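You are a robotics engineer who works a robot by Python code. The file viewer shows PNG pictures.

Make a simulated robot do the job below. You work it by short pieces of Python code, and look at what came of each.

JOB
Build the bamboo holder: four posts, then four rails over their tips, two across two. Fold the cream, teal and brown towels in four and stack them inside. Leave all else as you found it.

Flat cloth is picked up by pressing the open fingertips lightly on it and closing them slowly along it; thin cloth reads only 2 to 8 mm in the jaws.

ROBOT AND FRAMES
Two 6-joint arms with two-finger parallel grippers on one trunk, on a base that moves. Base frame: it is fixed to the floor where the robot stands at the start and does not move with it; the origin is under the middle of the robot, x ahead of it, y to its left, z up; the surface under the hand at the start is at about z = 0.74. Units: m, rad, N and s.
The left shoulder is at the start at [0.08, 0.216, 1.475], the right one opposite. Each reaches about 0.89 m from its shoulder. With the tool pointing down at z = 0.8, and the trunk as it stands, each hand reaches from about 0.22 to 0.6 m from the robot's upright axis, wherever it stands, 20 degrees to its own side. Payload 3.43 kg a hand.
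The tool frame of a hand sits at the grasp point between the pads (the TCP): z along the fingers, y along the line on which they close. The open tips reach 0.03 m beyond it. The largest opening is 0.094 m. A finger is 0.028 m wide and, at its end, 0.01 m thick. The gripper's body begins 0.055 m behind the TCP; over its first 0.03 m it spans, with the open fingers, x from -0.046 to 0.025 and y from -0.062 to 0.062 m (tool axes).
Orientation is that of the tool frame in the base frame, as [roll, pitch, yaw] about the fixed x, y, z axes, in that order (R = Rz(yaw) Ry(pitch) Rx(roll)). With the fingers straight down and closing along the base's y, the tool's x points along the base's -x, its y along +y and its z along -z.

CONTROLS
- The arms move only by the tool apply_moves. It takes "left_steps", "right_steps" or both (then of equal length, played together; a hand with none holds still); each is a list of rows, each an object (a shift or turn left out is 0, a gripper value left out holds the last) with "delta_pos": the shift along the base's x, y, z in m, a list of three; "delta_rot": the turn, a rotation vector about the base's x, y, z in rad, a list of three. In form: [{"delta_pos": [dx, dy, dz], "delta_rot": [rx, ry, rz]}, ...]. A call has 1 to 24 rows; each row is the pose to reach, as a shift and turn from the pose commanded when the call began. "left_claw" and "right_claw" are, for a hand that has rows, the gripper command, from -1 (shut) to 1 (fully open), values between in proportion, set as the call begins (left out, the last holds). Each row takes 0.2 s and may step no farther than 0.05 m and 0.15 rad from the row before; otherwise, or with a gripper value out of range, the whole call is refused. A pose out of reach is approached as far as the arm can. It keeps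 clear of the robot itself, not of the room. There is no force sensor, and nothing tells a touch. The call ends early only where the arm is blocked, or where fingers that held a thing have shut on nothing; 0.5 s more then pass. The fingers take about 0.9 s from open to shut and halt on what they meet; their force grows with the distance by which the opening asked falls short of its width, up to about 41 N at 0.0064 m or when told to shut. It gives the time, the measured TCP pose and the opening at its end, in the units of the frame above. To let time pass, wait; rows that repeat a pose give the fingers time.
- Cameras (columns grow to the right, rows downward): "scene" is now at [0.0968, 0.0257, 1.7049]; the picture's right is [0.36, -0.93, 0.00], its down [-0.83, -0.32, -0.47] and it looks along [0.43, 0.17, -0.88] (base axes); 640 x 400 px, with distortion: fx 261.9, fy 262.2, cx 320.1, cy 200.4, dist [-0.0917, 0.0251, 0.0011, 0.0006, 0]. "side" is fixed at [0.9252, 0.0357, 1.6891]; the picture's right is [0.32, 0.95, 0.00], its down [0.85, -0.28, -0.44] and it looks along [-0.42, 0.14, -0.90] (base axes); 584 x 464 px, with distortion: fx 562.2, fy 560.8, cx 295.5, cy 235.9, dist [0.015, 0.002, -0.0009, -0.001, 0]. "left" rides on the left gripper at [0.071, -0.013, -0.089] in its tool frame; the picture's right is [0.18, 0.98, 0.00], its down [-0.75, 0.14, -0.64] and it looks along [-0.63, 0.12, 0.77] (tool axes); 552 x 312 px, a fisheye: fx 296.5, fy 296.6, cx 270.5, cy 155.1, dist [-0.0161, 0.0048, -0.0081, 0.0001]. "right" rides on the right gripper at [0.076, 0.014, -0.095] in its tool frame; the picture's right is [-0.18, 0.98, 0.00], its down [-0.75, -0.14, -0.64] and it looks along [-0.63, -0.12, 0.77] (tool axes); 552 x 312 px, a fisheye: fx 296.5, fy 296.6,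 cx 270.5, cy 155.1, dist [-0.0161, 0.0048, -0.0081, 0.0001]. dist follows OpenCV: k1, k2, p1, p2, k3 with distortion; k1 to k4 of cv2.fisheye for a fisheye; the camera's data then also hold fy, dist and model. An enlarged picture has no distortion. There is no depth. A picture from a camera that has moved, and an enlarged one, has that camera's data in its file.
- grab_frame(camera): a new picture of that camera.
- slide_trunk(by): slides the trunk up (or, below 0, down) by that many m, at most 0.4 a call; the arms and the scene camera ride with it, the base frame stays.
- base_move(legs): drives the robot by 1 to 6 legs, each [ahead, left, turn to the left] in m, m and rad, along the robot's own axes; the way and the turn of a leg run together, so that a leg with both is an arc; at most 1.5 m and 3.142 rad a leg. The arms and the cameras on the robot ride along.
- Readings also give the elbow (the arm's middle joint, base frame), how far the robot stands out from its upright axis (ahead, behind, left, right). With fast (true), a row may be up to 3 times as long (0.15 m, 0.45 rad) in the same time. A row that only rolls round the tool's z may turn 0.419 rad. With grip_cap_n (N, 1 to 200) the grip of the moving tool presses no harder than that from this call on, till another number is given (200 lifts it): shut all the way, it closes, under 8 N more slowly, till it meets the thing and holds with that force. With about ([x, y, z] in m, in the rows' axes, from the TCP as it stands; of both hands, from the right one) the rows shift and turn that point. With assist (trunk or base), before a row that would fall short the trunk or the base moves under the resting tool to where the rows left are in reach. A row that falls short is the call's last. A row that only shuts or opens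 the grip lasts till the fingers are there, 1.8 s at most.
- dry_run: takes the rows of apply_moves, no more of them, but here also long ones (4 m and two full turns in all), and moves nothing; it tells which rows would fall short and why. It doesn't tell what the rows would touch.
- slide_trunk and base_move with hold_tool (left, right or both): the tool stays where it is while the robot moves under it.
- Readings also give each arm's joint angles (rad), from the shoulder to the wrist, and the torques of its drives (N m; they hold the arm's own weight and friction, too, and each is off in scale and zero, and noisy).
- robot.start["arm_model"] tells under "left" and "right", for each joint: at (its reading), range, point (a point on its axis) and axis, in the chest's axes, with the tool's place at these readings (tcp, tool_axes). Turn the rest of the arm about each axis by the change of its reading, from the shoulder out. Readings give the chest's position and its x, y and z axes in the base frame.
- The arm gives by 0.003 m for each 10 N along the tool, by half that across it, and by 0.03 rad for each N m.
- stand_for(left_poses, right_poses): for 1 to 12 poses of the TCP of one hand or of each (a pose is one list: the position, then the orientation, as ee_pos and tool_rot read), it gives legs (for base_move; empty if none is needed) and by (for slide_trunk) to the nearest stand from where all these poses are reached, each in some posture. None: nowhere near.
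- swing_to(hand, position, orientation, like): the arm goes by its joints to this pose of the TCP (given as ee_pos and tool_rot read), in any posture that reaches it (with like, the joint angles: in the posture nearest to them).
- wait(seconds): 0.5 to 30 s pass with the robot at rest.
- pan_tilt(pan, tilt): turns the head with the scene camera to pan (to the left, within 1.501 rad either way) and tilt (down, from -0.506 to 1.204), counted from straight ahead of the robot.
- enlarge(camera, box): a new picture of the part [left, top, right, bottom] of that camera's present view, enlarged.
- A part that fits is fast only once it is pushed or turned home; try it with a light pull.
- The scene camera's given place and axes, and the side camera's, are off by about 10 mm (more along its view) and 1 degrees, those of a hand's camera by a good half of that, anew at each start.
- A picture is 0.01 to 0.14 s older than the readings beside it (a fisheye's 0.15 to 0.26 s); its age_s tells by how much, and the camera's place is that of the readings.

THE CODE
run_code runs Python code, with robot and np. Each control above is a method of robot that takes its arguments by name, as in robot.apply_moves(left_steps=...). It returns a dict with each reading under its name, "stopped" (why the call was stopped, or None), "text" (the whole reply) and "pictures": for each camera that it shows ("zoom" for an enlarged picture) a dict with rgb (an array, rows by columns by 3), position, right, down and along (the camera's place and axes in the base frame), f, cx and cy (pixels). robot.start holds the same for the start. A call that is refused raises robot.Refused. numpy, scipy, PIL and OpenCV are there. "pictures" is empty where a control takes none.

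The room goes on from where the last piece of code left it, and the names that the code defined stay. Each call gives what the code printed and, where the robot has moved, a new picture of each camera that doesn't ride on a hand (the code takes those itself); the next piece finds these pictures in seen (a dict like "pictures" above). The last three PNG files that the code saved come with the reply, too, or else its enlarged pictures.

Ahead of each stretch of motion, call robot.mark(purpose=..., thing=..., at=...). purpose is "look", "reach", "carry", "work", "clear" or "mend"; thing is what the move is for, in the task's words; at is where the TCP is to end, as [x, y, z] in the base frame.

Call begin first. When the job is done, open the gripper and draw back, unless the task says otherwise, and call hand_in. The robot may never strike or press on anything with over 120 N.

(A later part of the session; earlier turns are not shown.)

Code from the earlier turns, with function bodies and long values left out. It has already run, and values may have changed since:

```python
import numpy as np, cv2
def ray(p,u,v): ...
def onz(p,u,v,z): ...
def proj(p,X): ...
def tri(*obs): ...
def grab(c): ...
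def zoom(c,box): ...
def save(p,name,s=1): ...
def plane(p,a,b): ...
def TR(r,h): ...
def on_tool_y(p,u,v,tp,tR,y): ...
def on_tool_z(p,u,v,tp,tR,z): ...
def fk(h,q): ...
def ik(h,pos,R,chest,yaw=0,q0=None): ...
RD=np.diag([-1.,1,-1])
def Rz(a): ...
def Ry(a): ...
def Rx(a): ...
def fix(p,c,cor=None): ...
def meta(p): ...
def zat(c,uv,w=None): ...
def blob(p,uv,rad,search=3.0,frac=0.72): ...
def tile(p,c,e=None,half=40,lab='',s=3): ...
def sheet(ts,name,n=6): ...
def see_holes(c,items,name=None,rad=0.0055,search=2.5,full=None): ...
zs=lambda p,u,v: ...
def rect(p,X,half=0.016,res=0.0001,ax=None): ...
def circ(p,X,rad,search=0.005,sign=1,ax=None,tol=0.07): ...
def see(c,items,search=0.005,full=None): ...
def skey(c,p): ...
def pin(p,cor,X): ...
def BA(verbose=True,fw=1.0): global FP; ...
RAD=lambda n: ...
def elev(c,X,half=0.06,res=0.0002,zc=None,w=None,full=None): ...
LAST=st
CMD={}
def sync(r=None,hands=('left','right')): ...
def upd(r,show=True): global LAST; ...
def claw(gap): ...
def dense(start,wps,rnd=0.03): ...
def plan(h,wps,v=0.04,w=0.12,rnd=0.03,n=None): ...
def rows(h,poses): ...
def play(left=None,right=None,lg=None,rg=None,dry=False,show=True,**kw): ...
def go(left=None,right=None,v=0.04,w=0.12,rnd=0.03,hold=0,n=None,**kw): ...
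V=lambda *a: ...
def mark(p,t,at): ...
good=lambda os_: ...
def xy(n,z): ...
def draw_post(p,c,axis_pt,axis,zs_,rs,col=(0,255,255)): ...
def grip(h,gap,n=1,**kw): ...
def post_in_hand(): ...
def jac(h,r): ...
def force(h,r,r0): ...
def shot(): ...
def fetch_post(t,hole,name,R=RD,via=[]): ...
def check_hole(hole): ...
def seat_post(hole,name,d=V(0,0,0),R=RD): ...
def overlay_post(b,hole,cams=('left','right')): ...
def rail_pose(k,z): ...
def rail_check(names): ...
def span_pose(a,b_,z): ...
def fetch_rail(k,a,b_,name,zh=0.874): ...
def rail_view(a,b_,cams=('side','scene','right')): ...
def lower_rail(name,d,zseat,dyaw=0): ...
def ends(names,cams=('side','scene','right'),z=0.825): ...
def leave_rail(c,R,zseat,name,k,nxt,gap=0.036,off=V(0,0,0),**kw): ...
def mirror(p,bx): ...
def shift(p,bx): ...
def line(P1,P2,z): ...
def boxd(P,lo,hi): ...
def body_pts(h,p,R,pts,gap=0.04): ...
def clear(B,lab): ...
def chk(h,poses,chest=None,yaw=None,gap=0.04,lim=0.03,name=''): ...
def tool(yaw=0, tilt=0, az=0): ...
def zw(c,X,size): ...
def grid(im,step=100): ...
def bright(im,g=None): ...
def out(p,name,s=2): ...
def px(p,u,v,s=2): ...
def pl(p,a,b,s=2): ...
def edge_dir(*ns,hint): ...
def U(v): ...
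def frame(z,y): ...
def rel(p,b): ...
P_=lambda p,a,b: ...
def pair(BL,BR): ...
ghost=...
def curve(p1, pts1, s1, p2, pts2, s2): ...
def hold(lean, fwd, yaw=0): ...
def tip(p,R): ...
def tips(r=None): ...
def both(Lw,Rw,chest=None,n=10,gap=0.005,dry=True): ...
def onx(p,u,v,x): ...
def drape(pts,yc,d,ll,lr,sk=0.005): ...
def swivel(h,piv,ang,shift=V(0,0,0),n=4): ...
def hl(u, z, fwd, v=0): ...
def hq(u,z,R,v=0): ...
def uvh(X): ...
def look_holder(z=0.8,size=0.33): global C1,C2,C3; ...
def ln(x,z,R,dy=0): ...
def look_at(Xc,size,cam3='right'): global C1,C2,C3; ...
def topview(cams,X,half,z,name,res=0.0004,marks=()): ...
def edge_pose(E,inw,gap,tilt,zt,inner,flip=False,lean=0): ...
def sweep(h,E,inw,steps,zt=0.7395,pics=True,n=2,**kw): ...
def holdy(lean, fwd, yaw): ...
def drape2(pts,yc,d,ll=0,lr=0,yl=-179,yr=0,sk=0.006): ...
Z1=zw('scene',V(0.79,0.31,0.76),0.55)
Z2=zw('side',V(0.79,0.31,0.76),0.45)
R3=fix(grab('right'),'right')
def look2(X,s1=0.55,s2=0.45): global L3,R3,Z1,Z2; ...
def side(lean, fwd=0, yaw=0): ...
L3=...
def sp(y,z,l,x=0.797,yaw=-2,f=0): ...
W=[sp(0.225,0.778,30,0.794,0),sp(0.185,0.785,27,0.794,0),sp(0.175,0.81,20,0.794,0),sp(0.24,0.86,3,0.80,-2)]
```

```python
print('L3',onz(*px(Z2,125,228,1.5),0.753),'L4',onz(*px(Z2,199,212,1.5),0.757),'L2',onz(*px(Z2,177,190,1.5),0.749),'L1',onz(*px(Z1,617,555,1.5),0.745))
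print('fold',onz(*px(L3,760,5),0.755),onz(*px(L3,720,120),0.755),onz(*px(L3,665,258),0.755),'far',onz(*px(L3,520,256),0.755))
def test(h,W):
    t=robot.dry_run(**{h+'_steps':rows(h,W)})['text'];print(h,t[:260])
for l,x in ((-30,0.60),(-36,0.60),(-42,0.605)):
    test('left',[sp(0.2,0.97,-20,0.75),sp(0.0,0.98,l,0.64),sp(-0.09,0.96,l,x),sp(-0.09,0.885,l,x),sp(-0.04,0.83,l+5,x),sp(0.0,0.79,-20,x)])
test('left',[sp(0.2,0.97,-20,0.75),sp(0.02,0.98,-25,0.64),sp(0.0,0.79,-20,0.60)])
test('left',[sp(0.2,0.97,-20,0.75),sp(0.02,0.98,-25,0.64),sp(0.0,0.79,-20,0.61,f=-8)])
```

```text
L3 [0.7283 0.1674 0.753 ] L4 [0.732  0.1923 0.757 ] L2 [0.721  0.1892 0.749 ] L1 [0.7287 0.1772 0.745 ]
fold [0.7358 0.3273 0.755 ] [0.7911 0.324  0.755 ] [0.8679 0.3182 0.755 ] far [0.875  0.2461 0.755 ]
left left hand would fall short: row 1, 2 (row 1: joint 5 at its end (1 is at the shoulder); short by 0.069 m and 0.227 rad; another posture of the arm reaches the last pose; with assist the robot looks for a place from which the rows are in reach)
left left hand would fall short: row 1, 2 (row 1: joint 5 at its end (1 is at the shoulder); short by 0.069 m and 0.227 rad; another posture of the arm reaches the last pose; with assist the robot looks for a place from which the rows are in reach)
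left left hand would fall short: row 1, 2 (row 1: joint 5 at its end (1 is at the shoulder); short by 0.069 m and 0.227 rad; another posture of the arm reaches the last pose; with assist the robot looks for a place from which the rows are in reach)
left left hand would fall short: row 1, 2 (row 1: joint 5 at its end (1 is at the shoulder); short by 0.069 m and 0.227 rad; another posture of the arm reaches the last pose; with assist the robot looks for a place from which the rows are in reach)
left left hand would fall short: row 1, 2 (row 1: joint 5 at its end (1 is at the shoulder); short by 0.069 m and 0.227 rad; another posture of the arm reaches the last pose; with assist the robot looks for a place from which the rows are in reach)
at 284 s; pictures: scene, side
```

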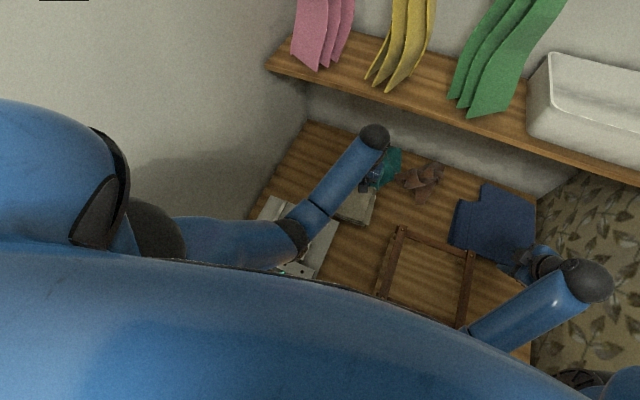

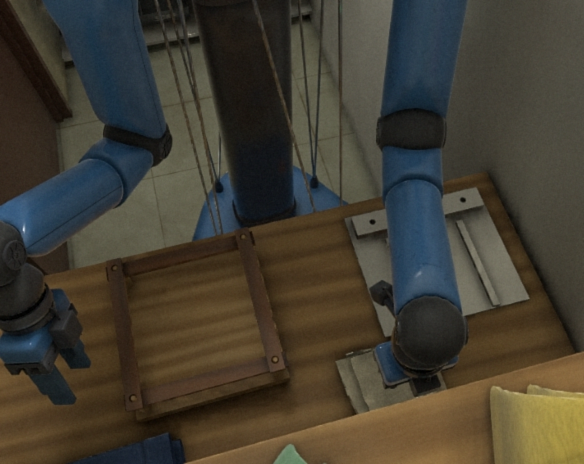

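```python
def pin_pose(E,inw,inner,zi,gap,tilt,flip=True):
    # the inner fingertip's pad edge stands `inner` inside the edge E at height zi; the outer one is lower by the tilt
    a=np.arctan2(inw[1],inw[0]);t=np.radians(tilt)
    R=Rz(a-np.pi/2)@Rx(t)@(Rz(np.pi) if flip else np.eye(3))@RD
    c=V(E[0],E[1],0)+inw*(inner-gap/2*np.cos(t));c[2]=zi-gap/2*np.sin(t)
    return tip(c,R)
iS=U(V(-0.068,-1,0));ES=V(0.801,0.3232,0)
GS=pin_pose(ES,iS,0.040,0.7545,0.050,13)
W=[(GS[0]+V(0,0.003,0.028),GS[1])]
if 'every row' in go(left=W,dry=True)['text']:
    mark('reach','cream towel',GS[0])
    go(left=W,lg=0.050)
    L3=fix(grab('left'),'left');out(ghost(L3,'left',GS[0],GS[1],0.05),'c3.png')
    Z1=zw('scene',V(0.80,0.27,0.76),0.35);Z2=zw('side',V(0.80,0.27,0.76),0.3);out(Z1,'c1.png',1.5);out(Z2,'c2.png',1.5)
```

```text
every row is in reach
t=285.5 stopped: None
  left [0.7999 0.3175 0.8054] [-2.913  0.002  3.072] gap 0.0502
  right [ 0.6671 -0.1999  0.9574] [-2.728  0.148 -1.89 ] gap 0.046
at 286 s; pictures: scene, side, c3.png, c1.png, c2.png
```

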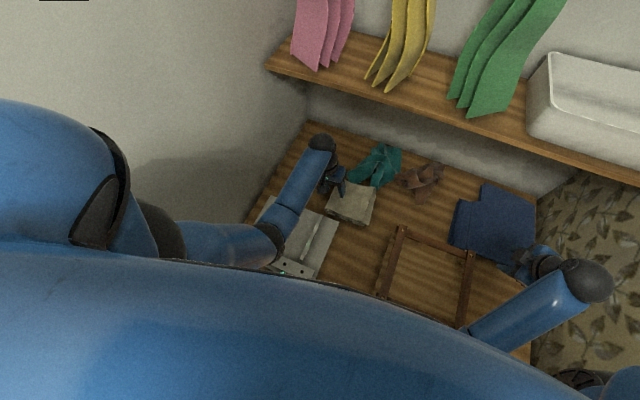

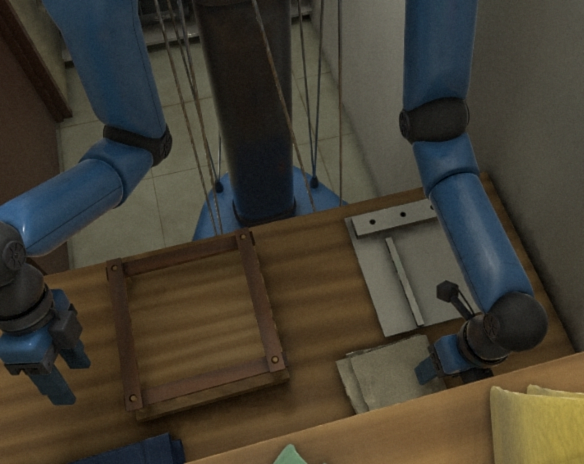

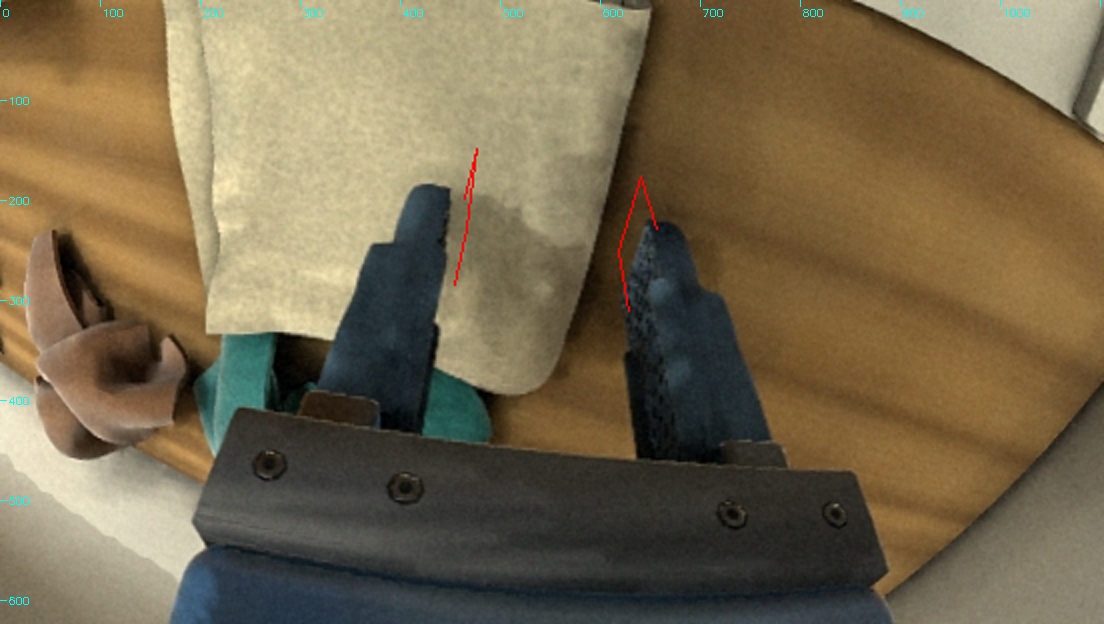

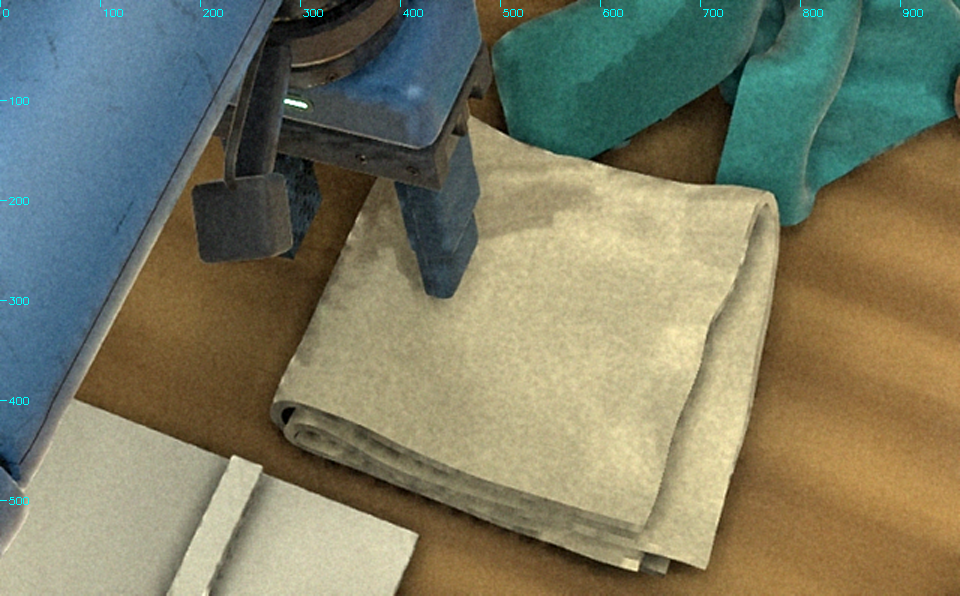

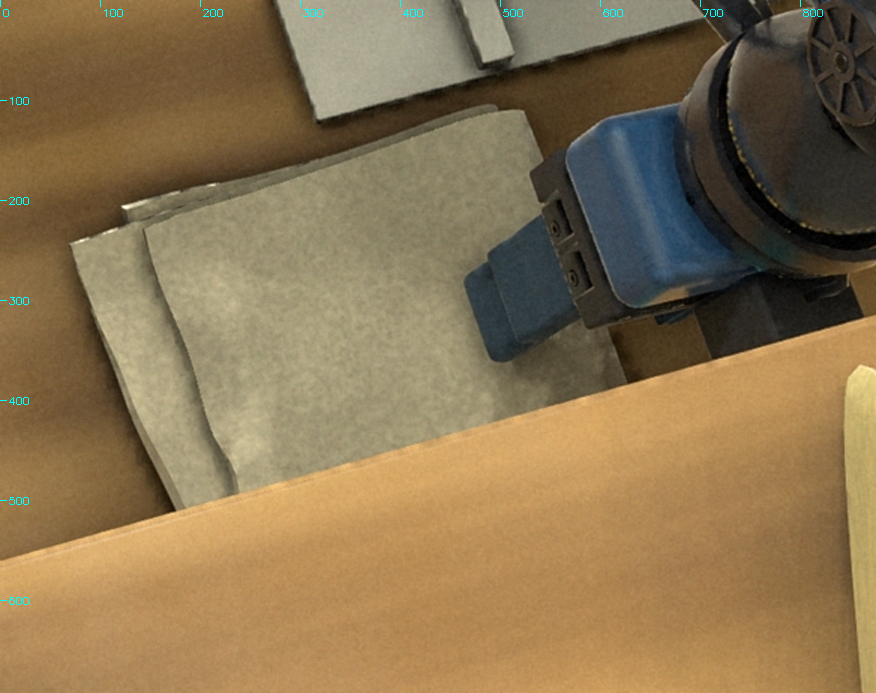

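```python
def pinseq(h,E,inw,inner,zi,steps,flip=True,n=2):
    ims=[]
    for gap,tilt in steps:
        G=pin_pose(E,inw,inner,zi,max(gap,0.012),tilt,flip)
        go(**{h:[G],h[0]+'g':gap},n=n,show=False);print(gap,LAST[h+'_finger_gap'],(np.array(LAST[h+'_ee_pos'])-G[0]).round(4))
        ims.append(bright(zoom(h,[190,0,380,190])['rgb']))
    save(np.hstack(ims[-3:]),'c3.png')
GS=pin_pose(ES,iS,0.043,0.7545,0.050,13)
go(left=[GS],n=2,show=False);print(np.array(LAST['left_ee_pos'])-GS[0])
pinseq('left',ES,iS,0.043,0.7545,[(0.039,14),(0.034,-3)],n=3)
Z1=zw('scene',V(0.79,0.29,0.76),0.25);out(Z1,'c1.png',1.5)
```

```text
[-0.0002  0.0006  0.0004]
0.039 0.0391 [-0.0004  0.0012  0.0001]
0.034 0.0341 [-0.0002  0.001   0.0003]
at 289 s; pictures: scene, side, c3.png, c1.png
```

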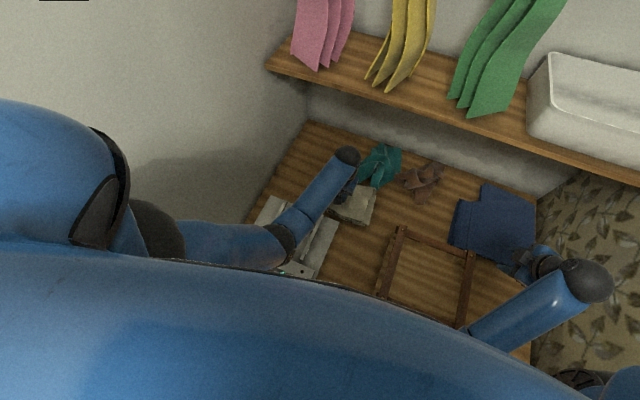

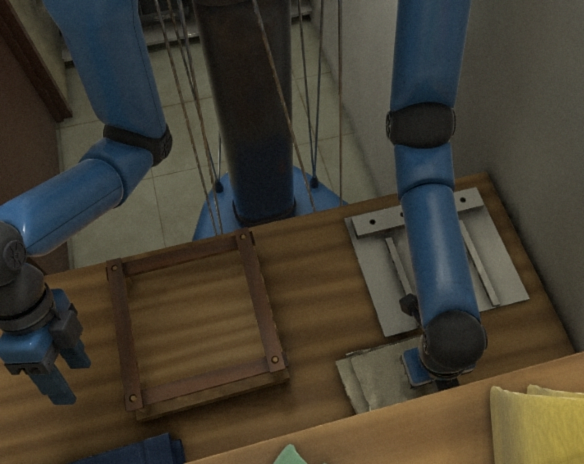

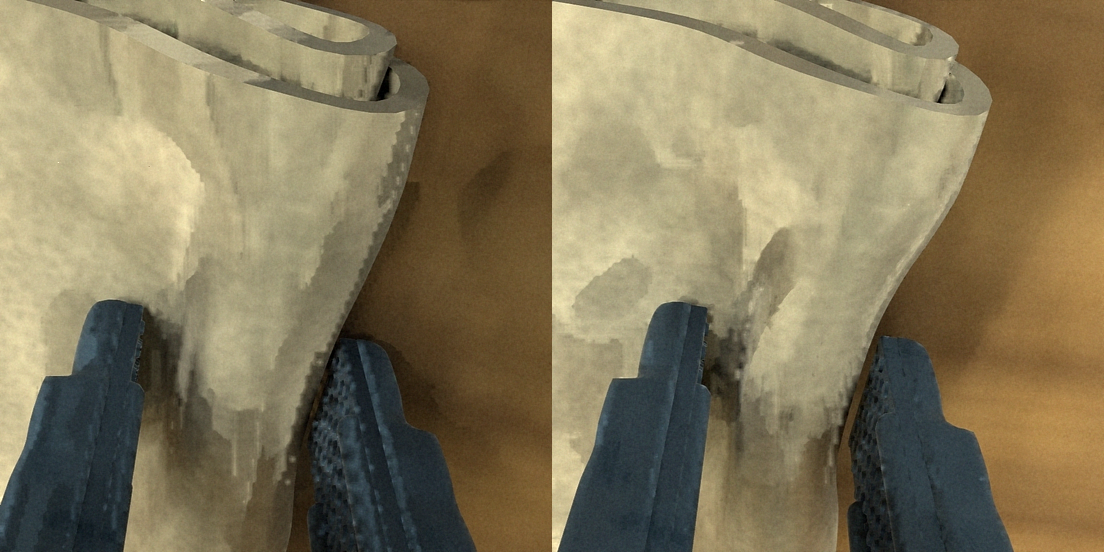

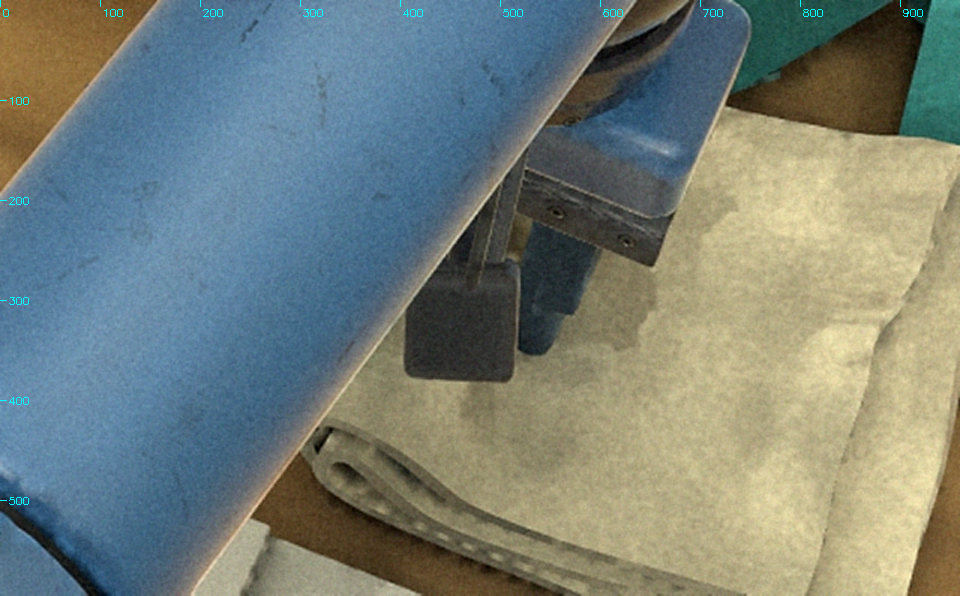

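```python
pinseq('left',ES,iS,0.043,0.7545,[(0.025,3),(0,12)],n=3)
Z1=zw('scene',V(0.79,0.28,0.76),0.3);out(Z1,'c1.png',1.5)
```

```text
0.025 0.0241 [-0.0004  0.0011  0.0005]
0 0.0115 [0.0002 0.0021 0.0017]
at 290 s; pictures: scene, side, c3.png, c1.png
```

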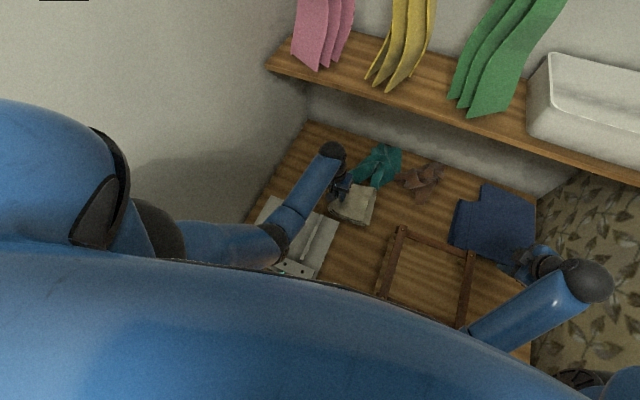

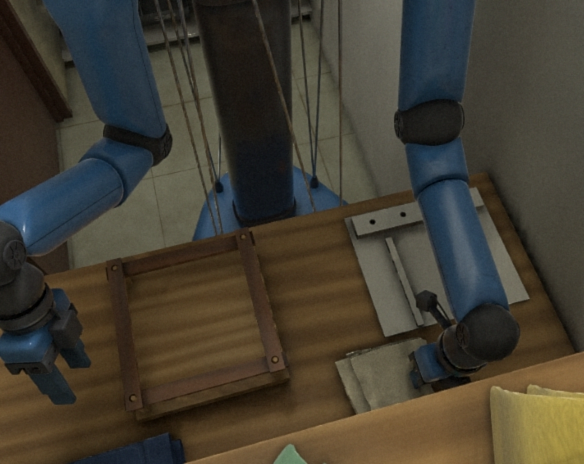

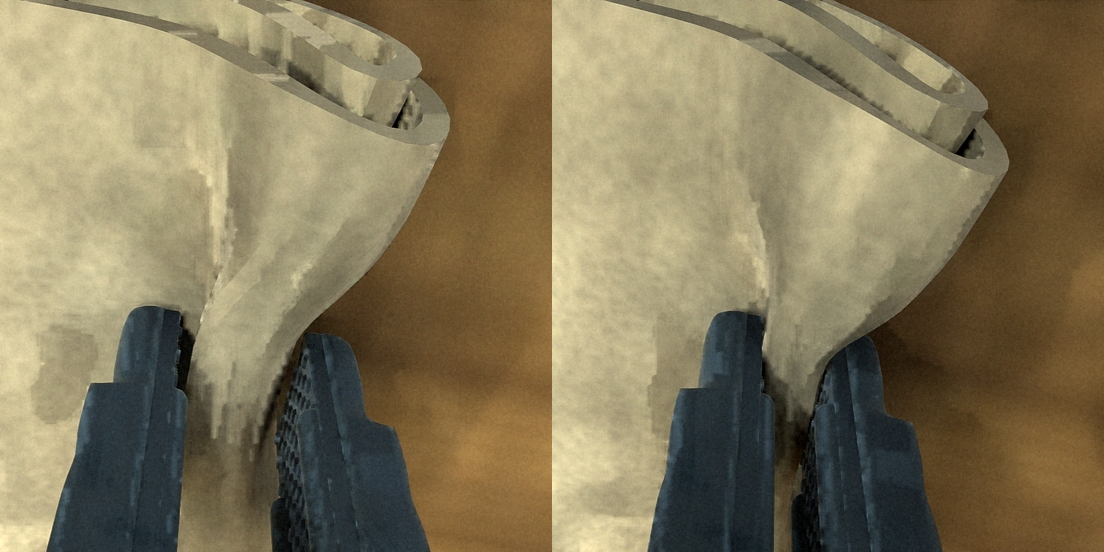

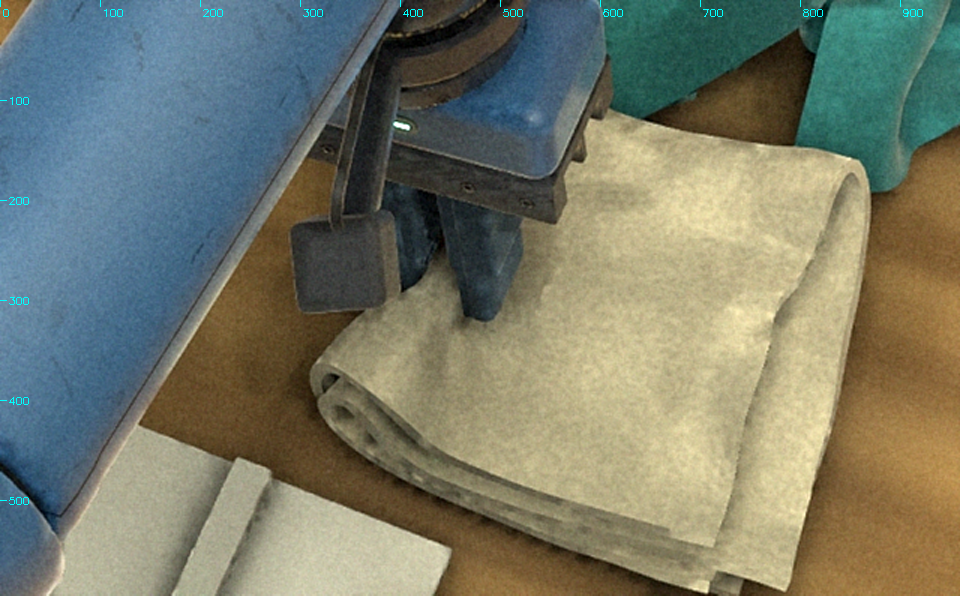

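```python
W=[sp(0.268,0.81,-20,0.797,-4),sp(0.235,0.875,-30,0.792,-4)]
if 'every row' in go(left=W,dry=True)['text']:
    mark('carry','cream towel',sp(0.0,0.79,-20,0.60)[0])
    go(left=W,v=0.02)
look2(V(0.79,0.22,0.82),0.35,0.3)
```

```text
every row is in reach
t=292.2 stopped: None
  left [0.7929 0.2508 0.9006] [-2.618  0.002  3.074] gap 0.0105
  right [ 0.6672 -0.1997  0.9574] [-2.728  0.148 -1.89 ] gap 0.046
{'left': array([0.7919, 0.2358, 0.8746]), 'right': array([ 0.6799, -0.1996,  0.9302])}
at 293 s; pictures: scene, side, c1.png, c2.png, c3.png
```

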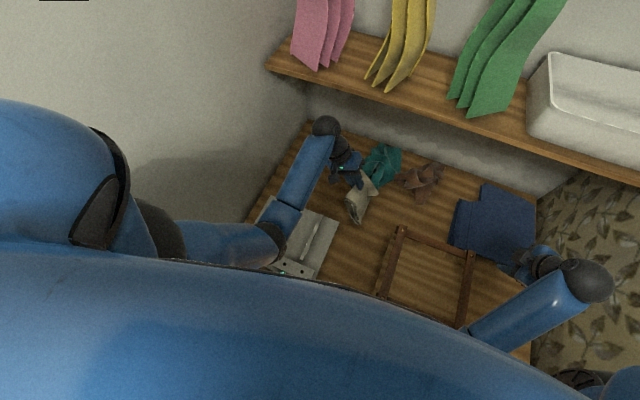

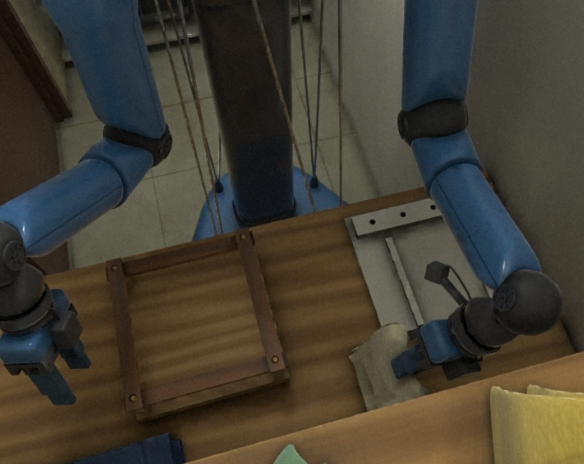

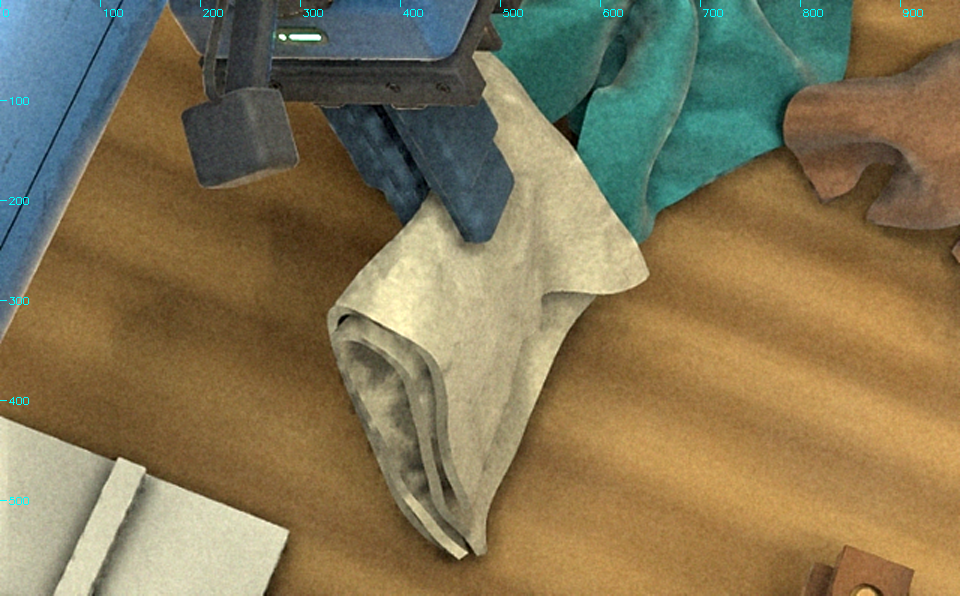

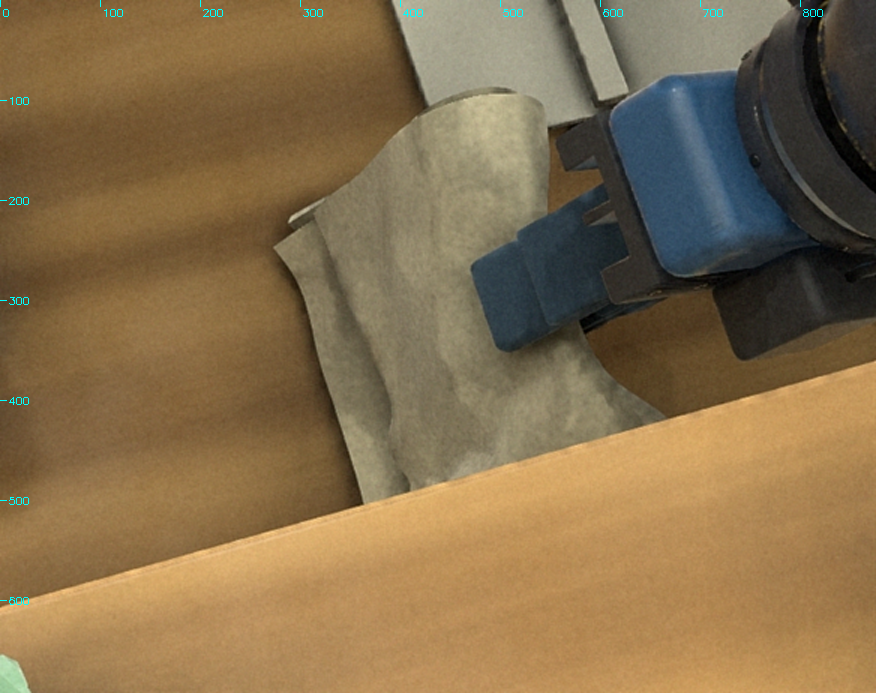

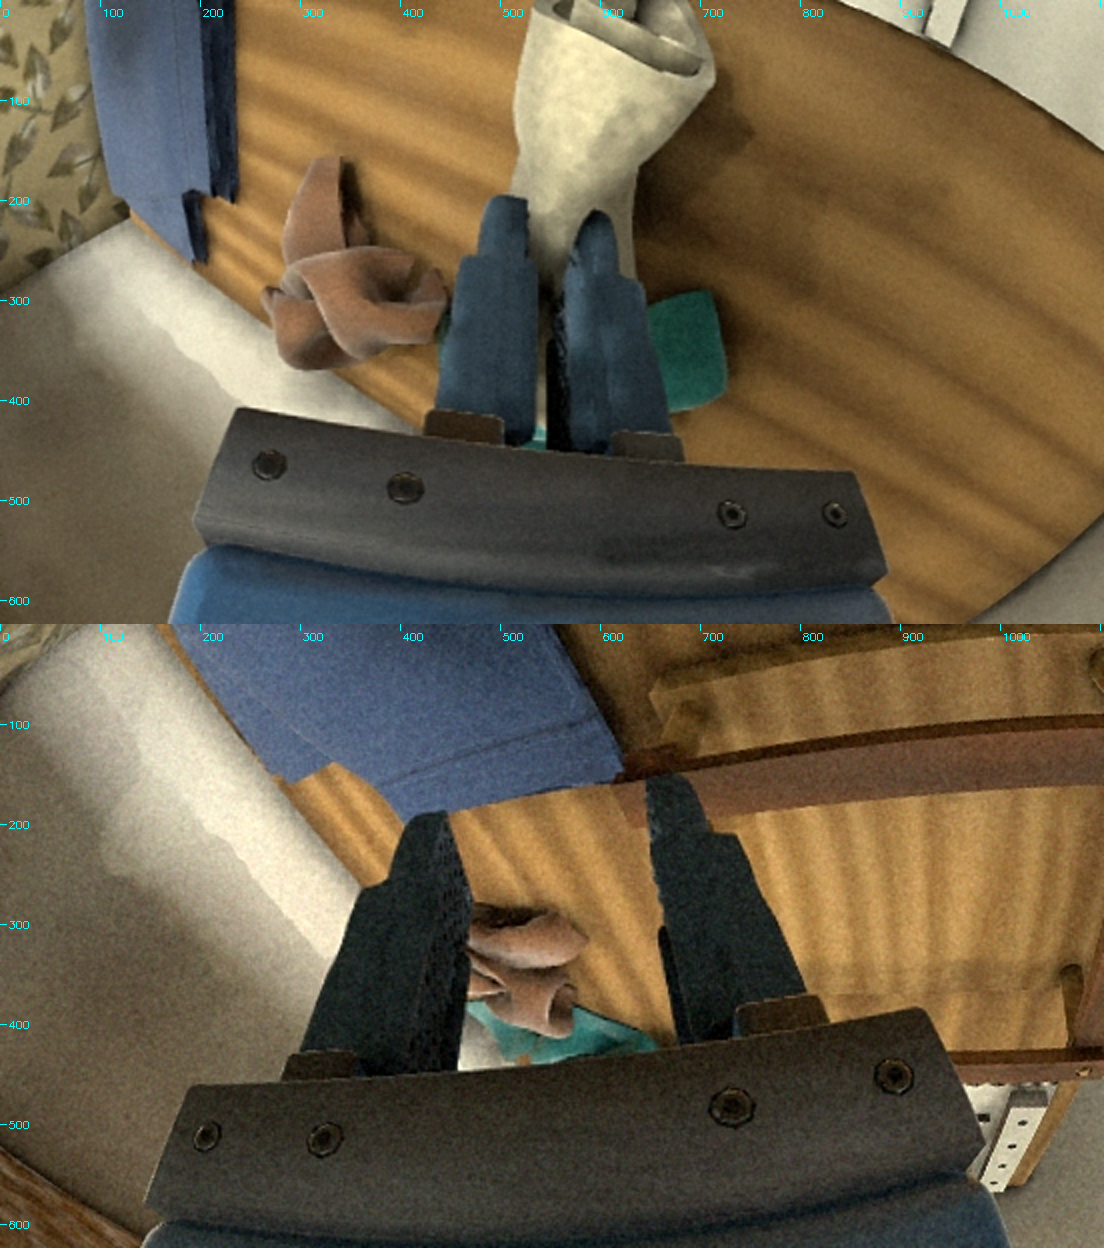

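```python
print(tri(px(Z1,483,554,1.5),px(Z2,275,247,1.5)),tri(px(Z1,462,558,1.5),px(Z2,289,220,1.5)),onz(*px(Z2,363,503,1.5),0.748),onz(*px(Z1,590,305,1.5),0.748))
print(tri(px(Z1,330,312,1.5),px(Z2,543,103,1.5)))
r=robot.slide_trunk(by=0.10);upd(r);sync()
W=[sp(0.12,1.0,-32,0.72,-4),sp(-0.03,1.0,-33,0.612,-3),sp(-0.08,0.96,-32,0.60,-3),sp(-0.085,0.915,-31,0.60,-3)]
BL=chk('left',plan('left',W,n=14),gap=0.011);pair(BL,chk('right',[CMD['right']]*14))
test('left',W+[sp(-0.05,0.84,-27,0.60,-3),sp(0.005,0.785,-20,0.602,-3)])
```

```text
(array([0.7269, 0.1916, 0.7505]), [0.0001, 0.0001]) (array([0.7204, 0.1989, 0.7557]), [0.0, 0.0]) [0.8196 0.1892 0.748 ] [0.8462 0.1801 0.748 ]
(array([0.7372, 0.2678, 0.8794]), [0.0001, 0.0001])
t=294.7 stopped: None
  left [0.7923 0.2503 0.9997] [-2.62   0.002  3.073] gap 0.0105
  right [ 0.6675 -0.2001  1.0571] [-2.728  0.148 -1.89 ] gap 0.046
 left ik err 0.000 q end [-0.96  0.28  0.    1.42  0.34 -1.27  0.88] {}
 right ik err 0.000 q end [ 0.64 -0.05  0.    2.25  0.27 -1.83 -1.75] {}
  arms apart 0.053 at 11
left every row is in reach
at 295 s; pictures: scene, side
```

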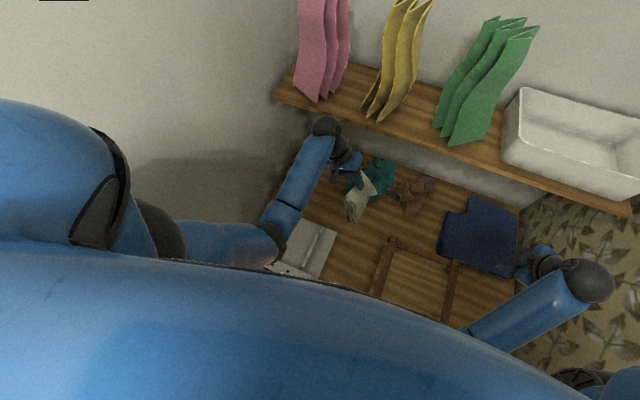

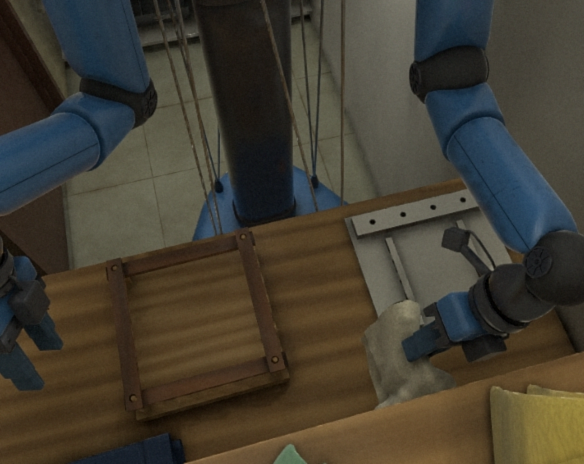

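```python
W=[sp(0.12,1.0,-32,0.72,-4),sp(-0.02,1.0,-32,0.612,-3),sp(-0.05,0.965,-30,0.602,-3)]
go(left=W,v=0.03)
look2(V(0.60,-0.05,0.86),0.4,0.36)
```

```text
t=298.7 stopped: None
  left [ 0.6033 -0.035   0.992 ] [-2.611 -0.002  3.086] gap 0.0105
  right [ 0.6675 -0.2001  1.0576] [-2.728  0.148 -1.89 ] gap 0.046
{'left': array([ 0.6024, -0.0502,  0.9661]), 'right': array([ 0.6802, -0.2   ,  1.0304])}
at 300 s; pictures: scene, side, c1.png, c2.png, c3.png
```

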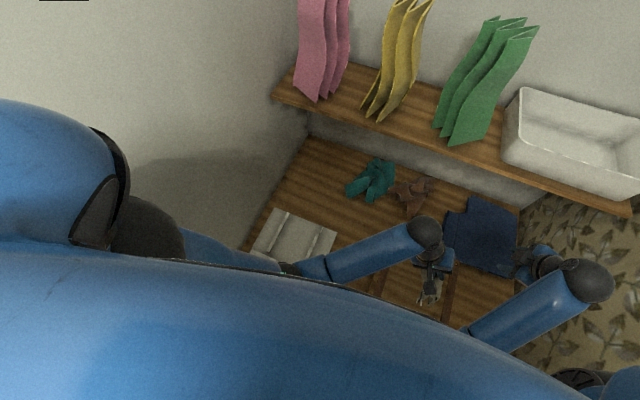

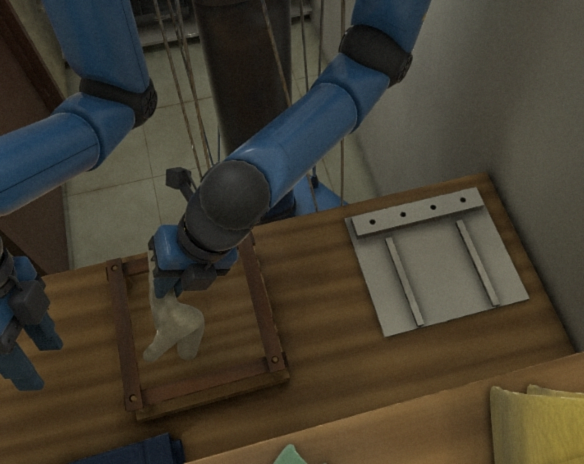

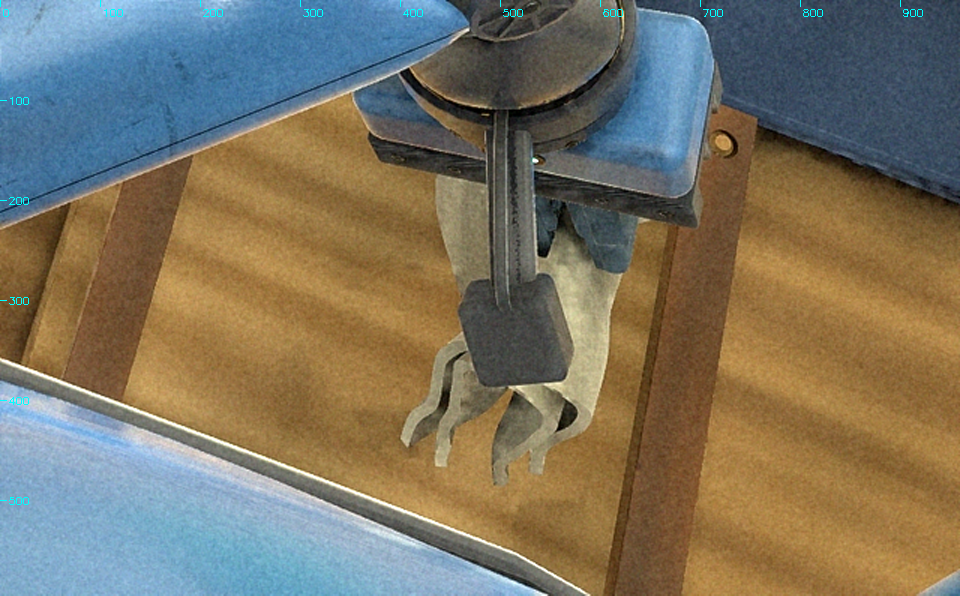

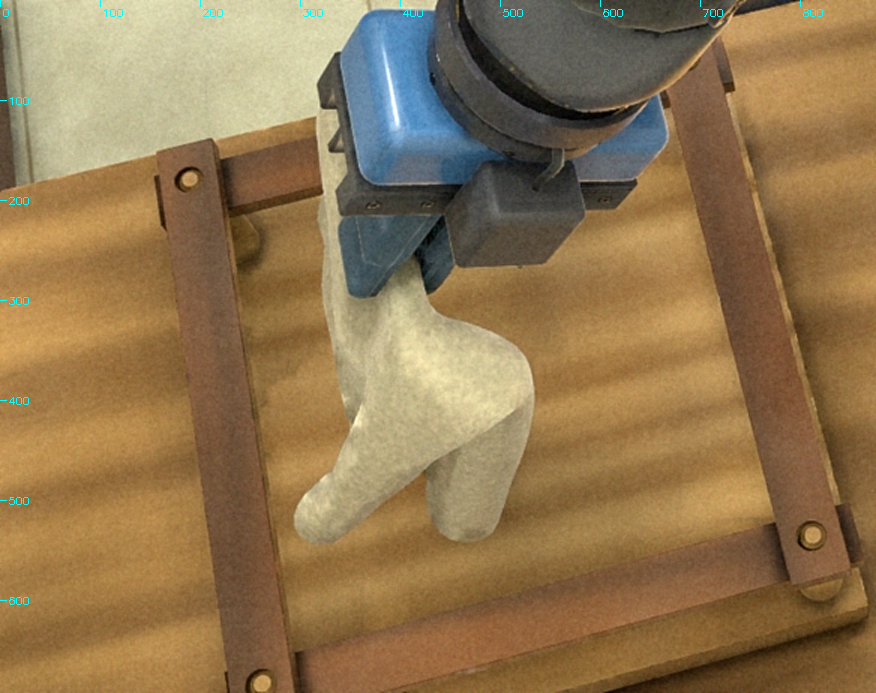

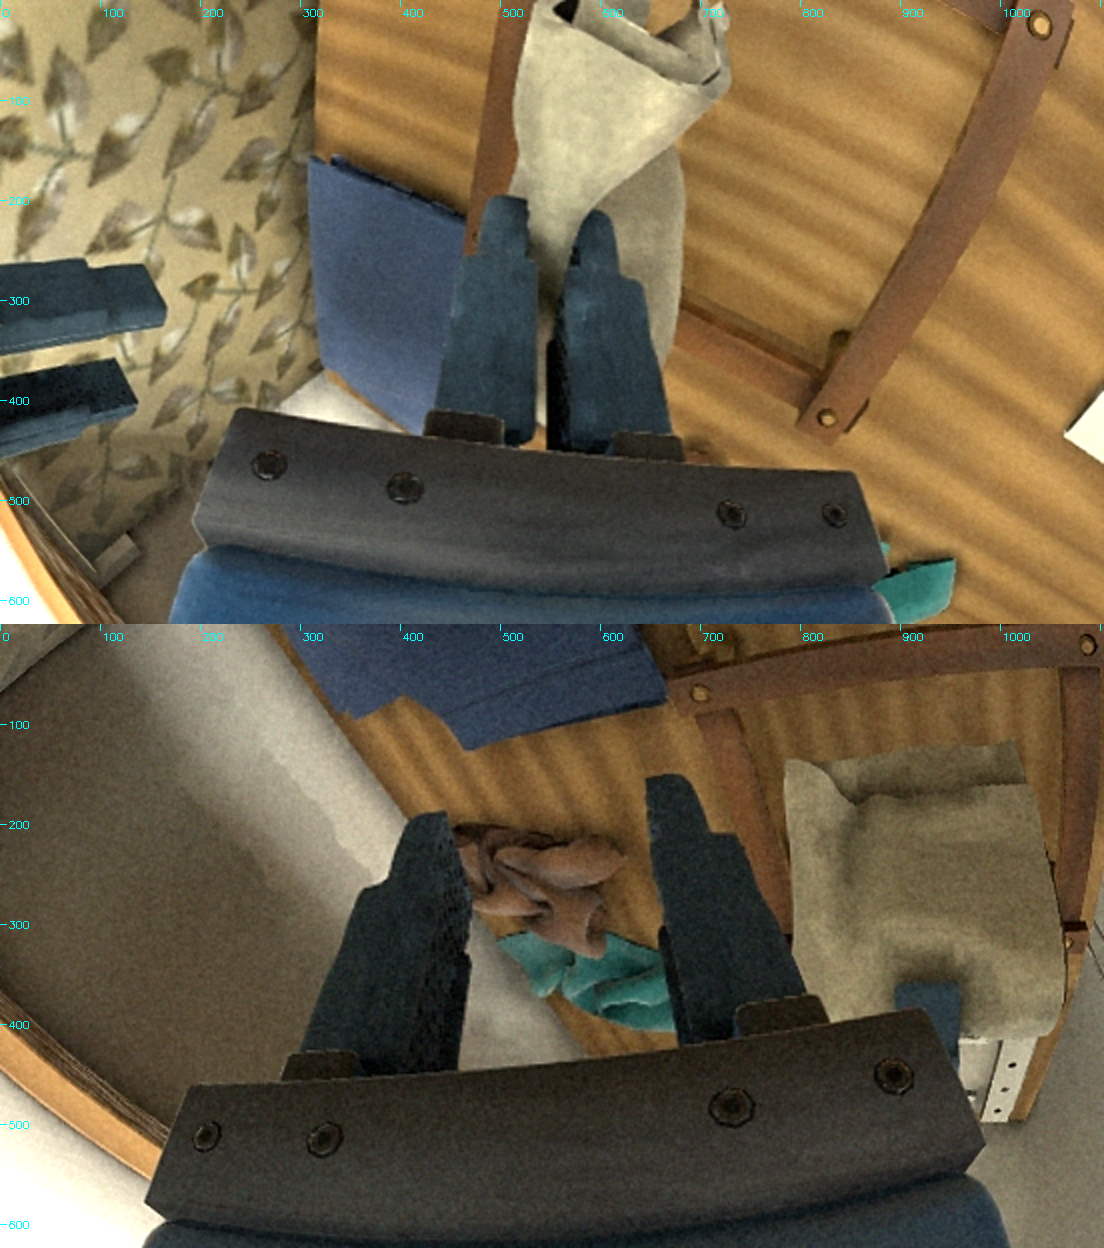

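```python
print('n3',tri(px(Z1,500,485,1.5),px(R3,1015,117)),'n4',tri(px(Z1,537,473,1.5),px(R3,1027,160)))
print('f34',tri(px(Z2,315,535,1.5),px(R3,790,135)))
for n_,q in (('n1',(405,443)),('n2',(442,465))): print(n_,onz(*px(Z1,*q,1.5),0.838))
print('f12',onz(*px(Z2,465,538,1.5),0.84))
```

```text
n3 (array([ 0.5369, -0.0819,  0.8348]), [0.0013, 0.0013]) n4 (array([ 0.5388, -0.0809,  0.8723]), [0.0004, 0.0004])
f34 (array([ 0.6605, -0.1113,  0.8654]), [0.0004, 0.0004])
n1 [ 0.5403 -0.0426  0.838 ]
n2 [ 0.5371 -0.0577  0.838 ]
f12 [ 0.6719 -0.06    0.84  ]
at 300 s; pictures: none, as the robot has not moved
```

```python
xq=0.596
W1=[sp(-0.056,0.912,-31,0.599,-3),sp(-0.112,0.903,-35,xq,-3)]
W2=[sp(-0.108,0.894,-35,xq,-3),sp(-0.088,0.886,-34,xq+.001,-3),sp(-0.064,0.868,-31,xq+.002,-3),sp(-0.03,0.835,-25,xq+.004,-3),sp(0.002,0.797,-16,xq+.006,-3)]
BL=chk('left',plan('left',W1+W2,n=20),gap=0.011);pair(BL,chk('right',[CMD['right']]*20))
if 'every row' in go(left=W1+W2,dry=True)['text']:
    go(left=W1,v=0.02,rnd=0.02)
look2(V(0.60,-0.07,0.82),0.4,0.36)
```

```text
left ik err 0.000 q end [-0.92  0.23  0.    1.19  0.19 -1.21  0.82] {'holder': (0.017, 'finger')}
 right ik err 0.000 q end [ 0.64 -0.05  0.    2.25  0.27 -1.83 -1.75] {}
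  arms apart 0.065 at 0
every row is in reach
t=301.8 stopped: None
  left [ 0.597  -0.0943  0.928 ] [-2.527  0.002  3.091] gap 0.0105
  right [ 0.6674 -0.2002  1.0575] [-2.728  0.148 -1.89 ] gap 0.046
{'left': array([ 0.5962, -0.1116,  0.9035]), 'right': array([ 0.6801, -0.2001,  1.0303])}
at 302 s; pictures: scene, side, c1.png, c2.png, c3.png
```

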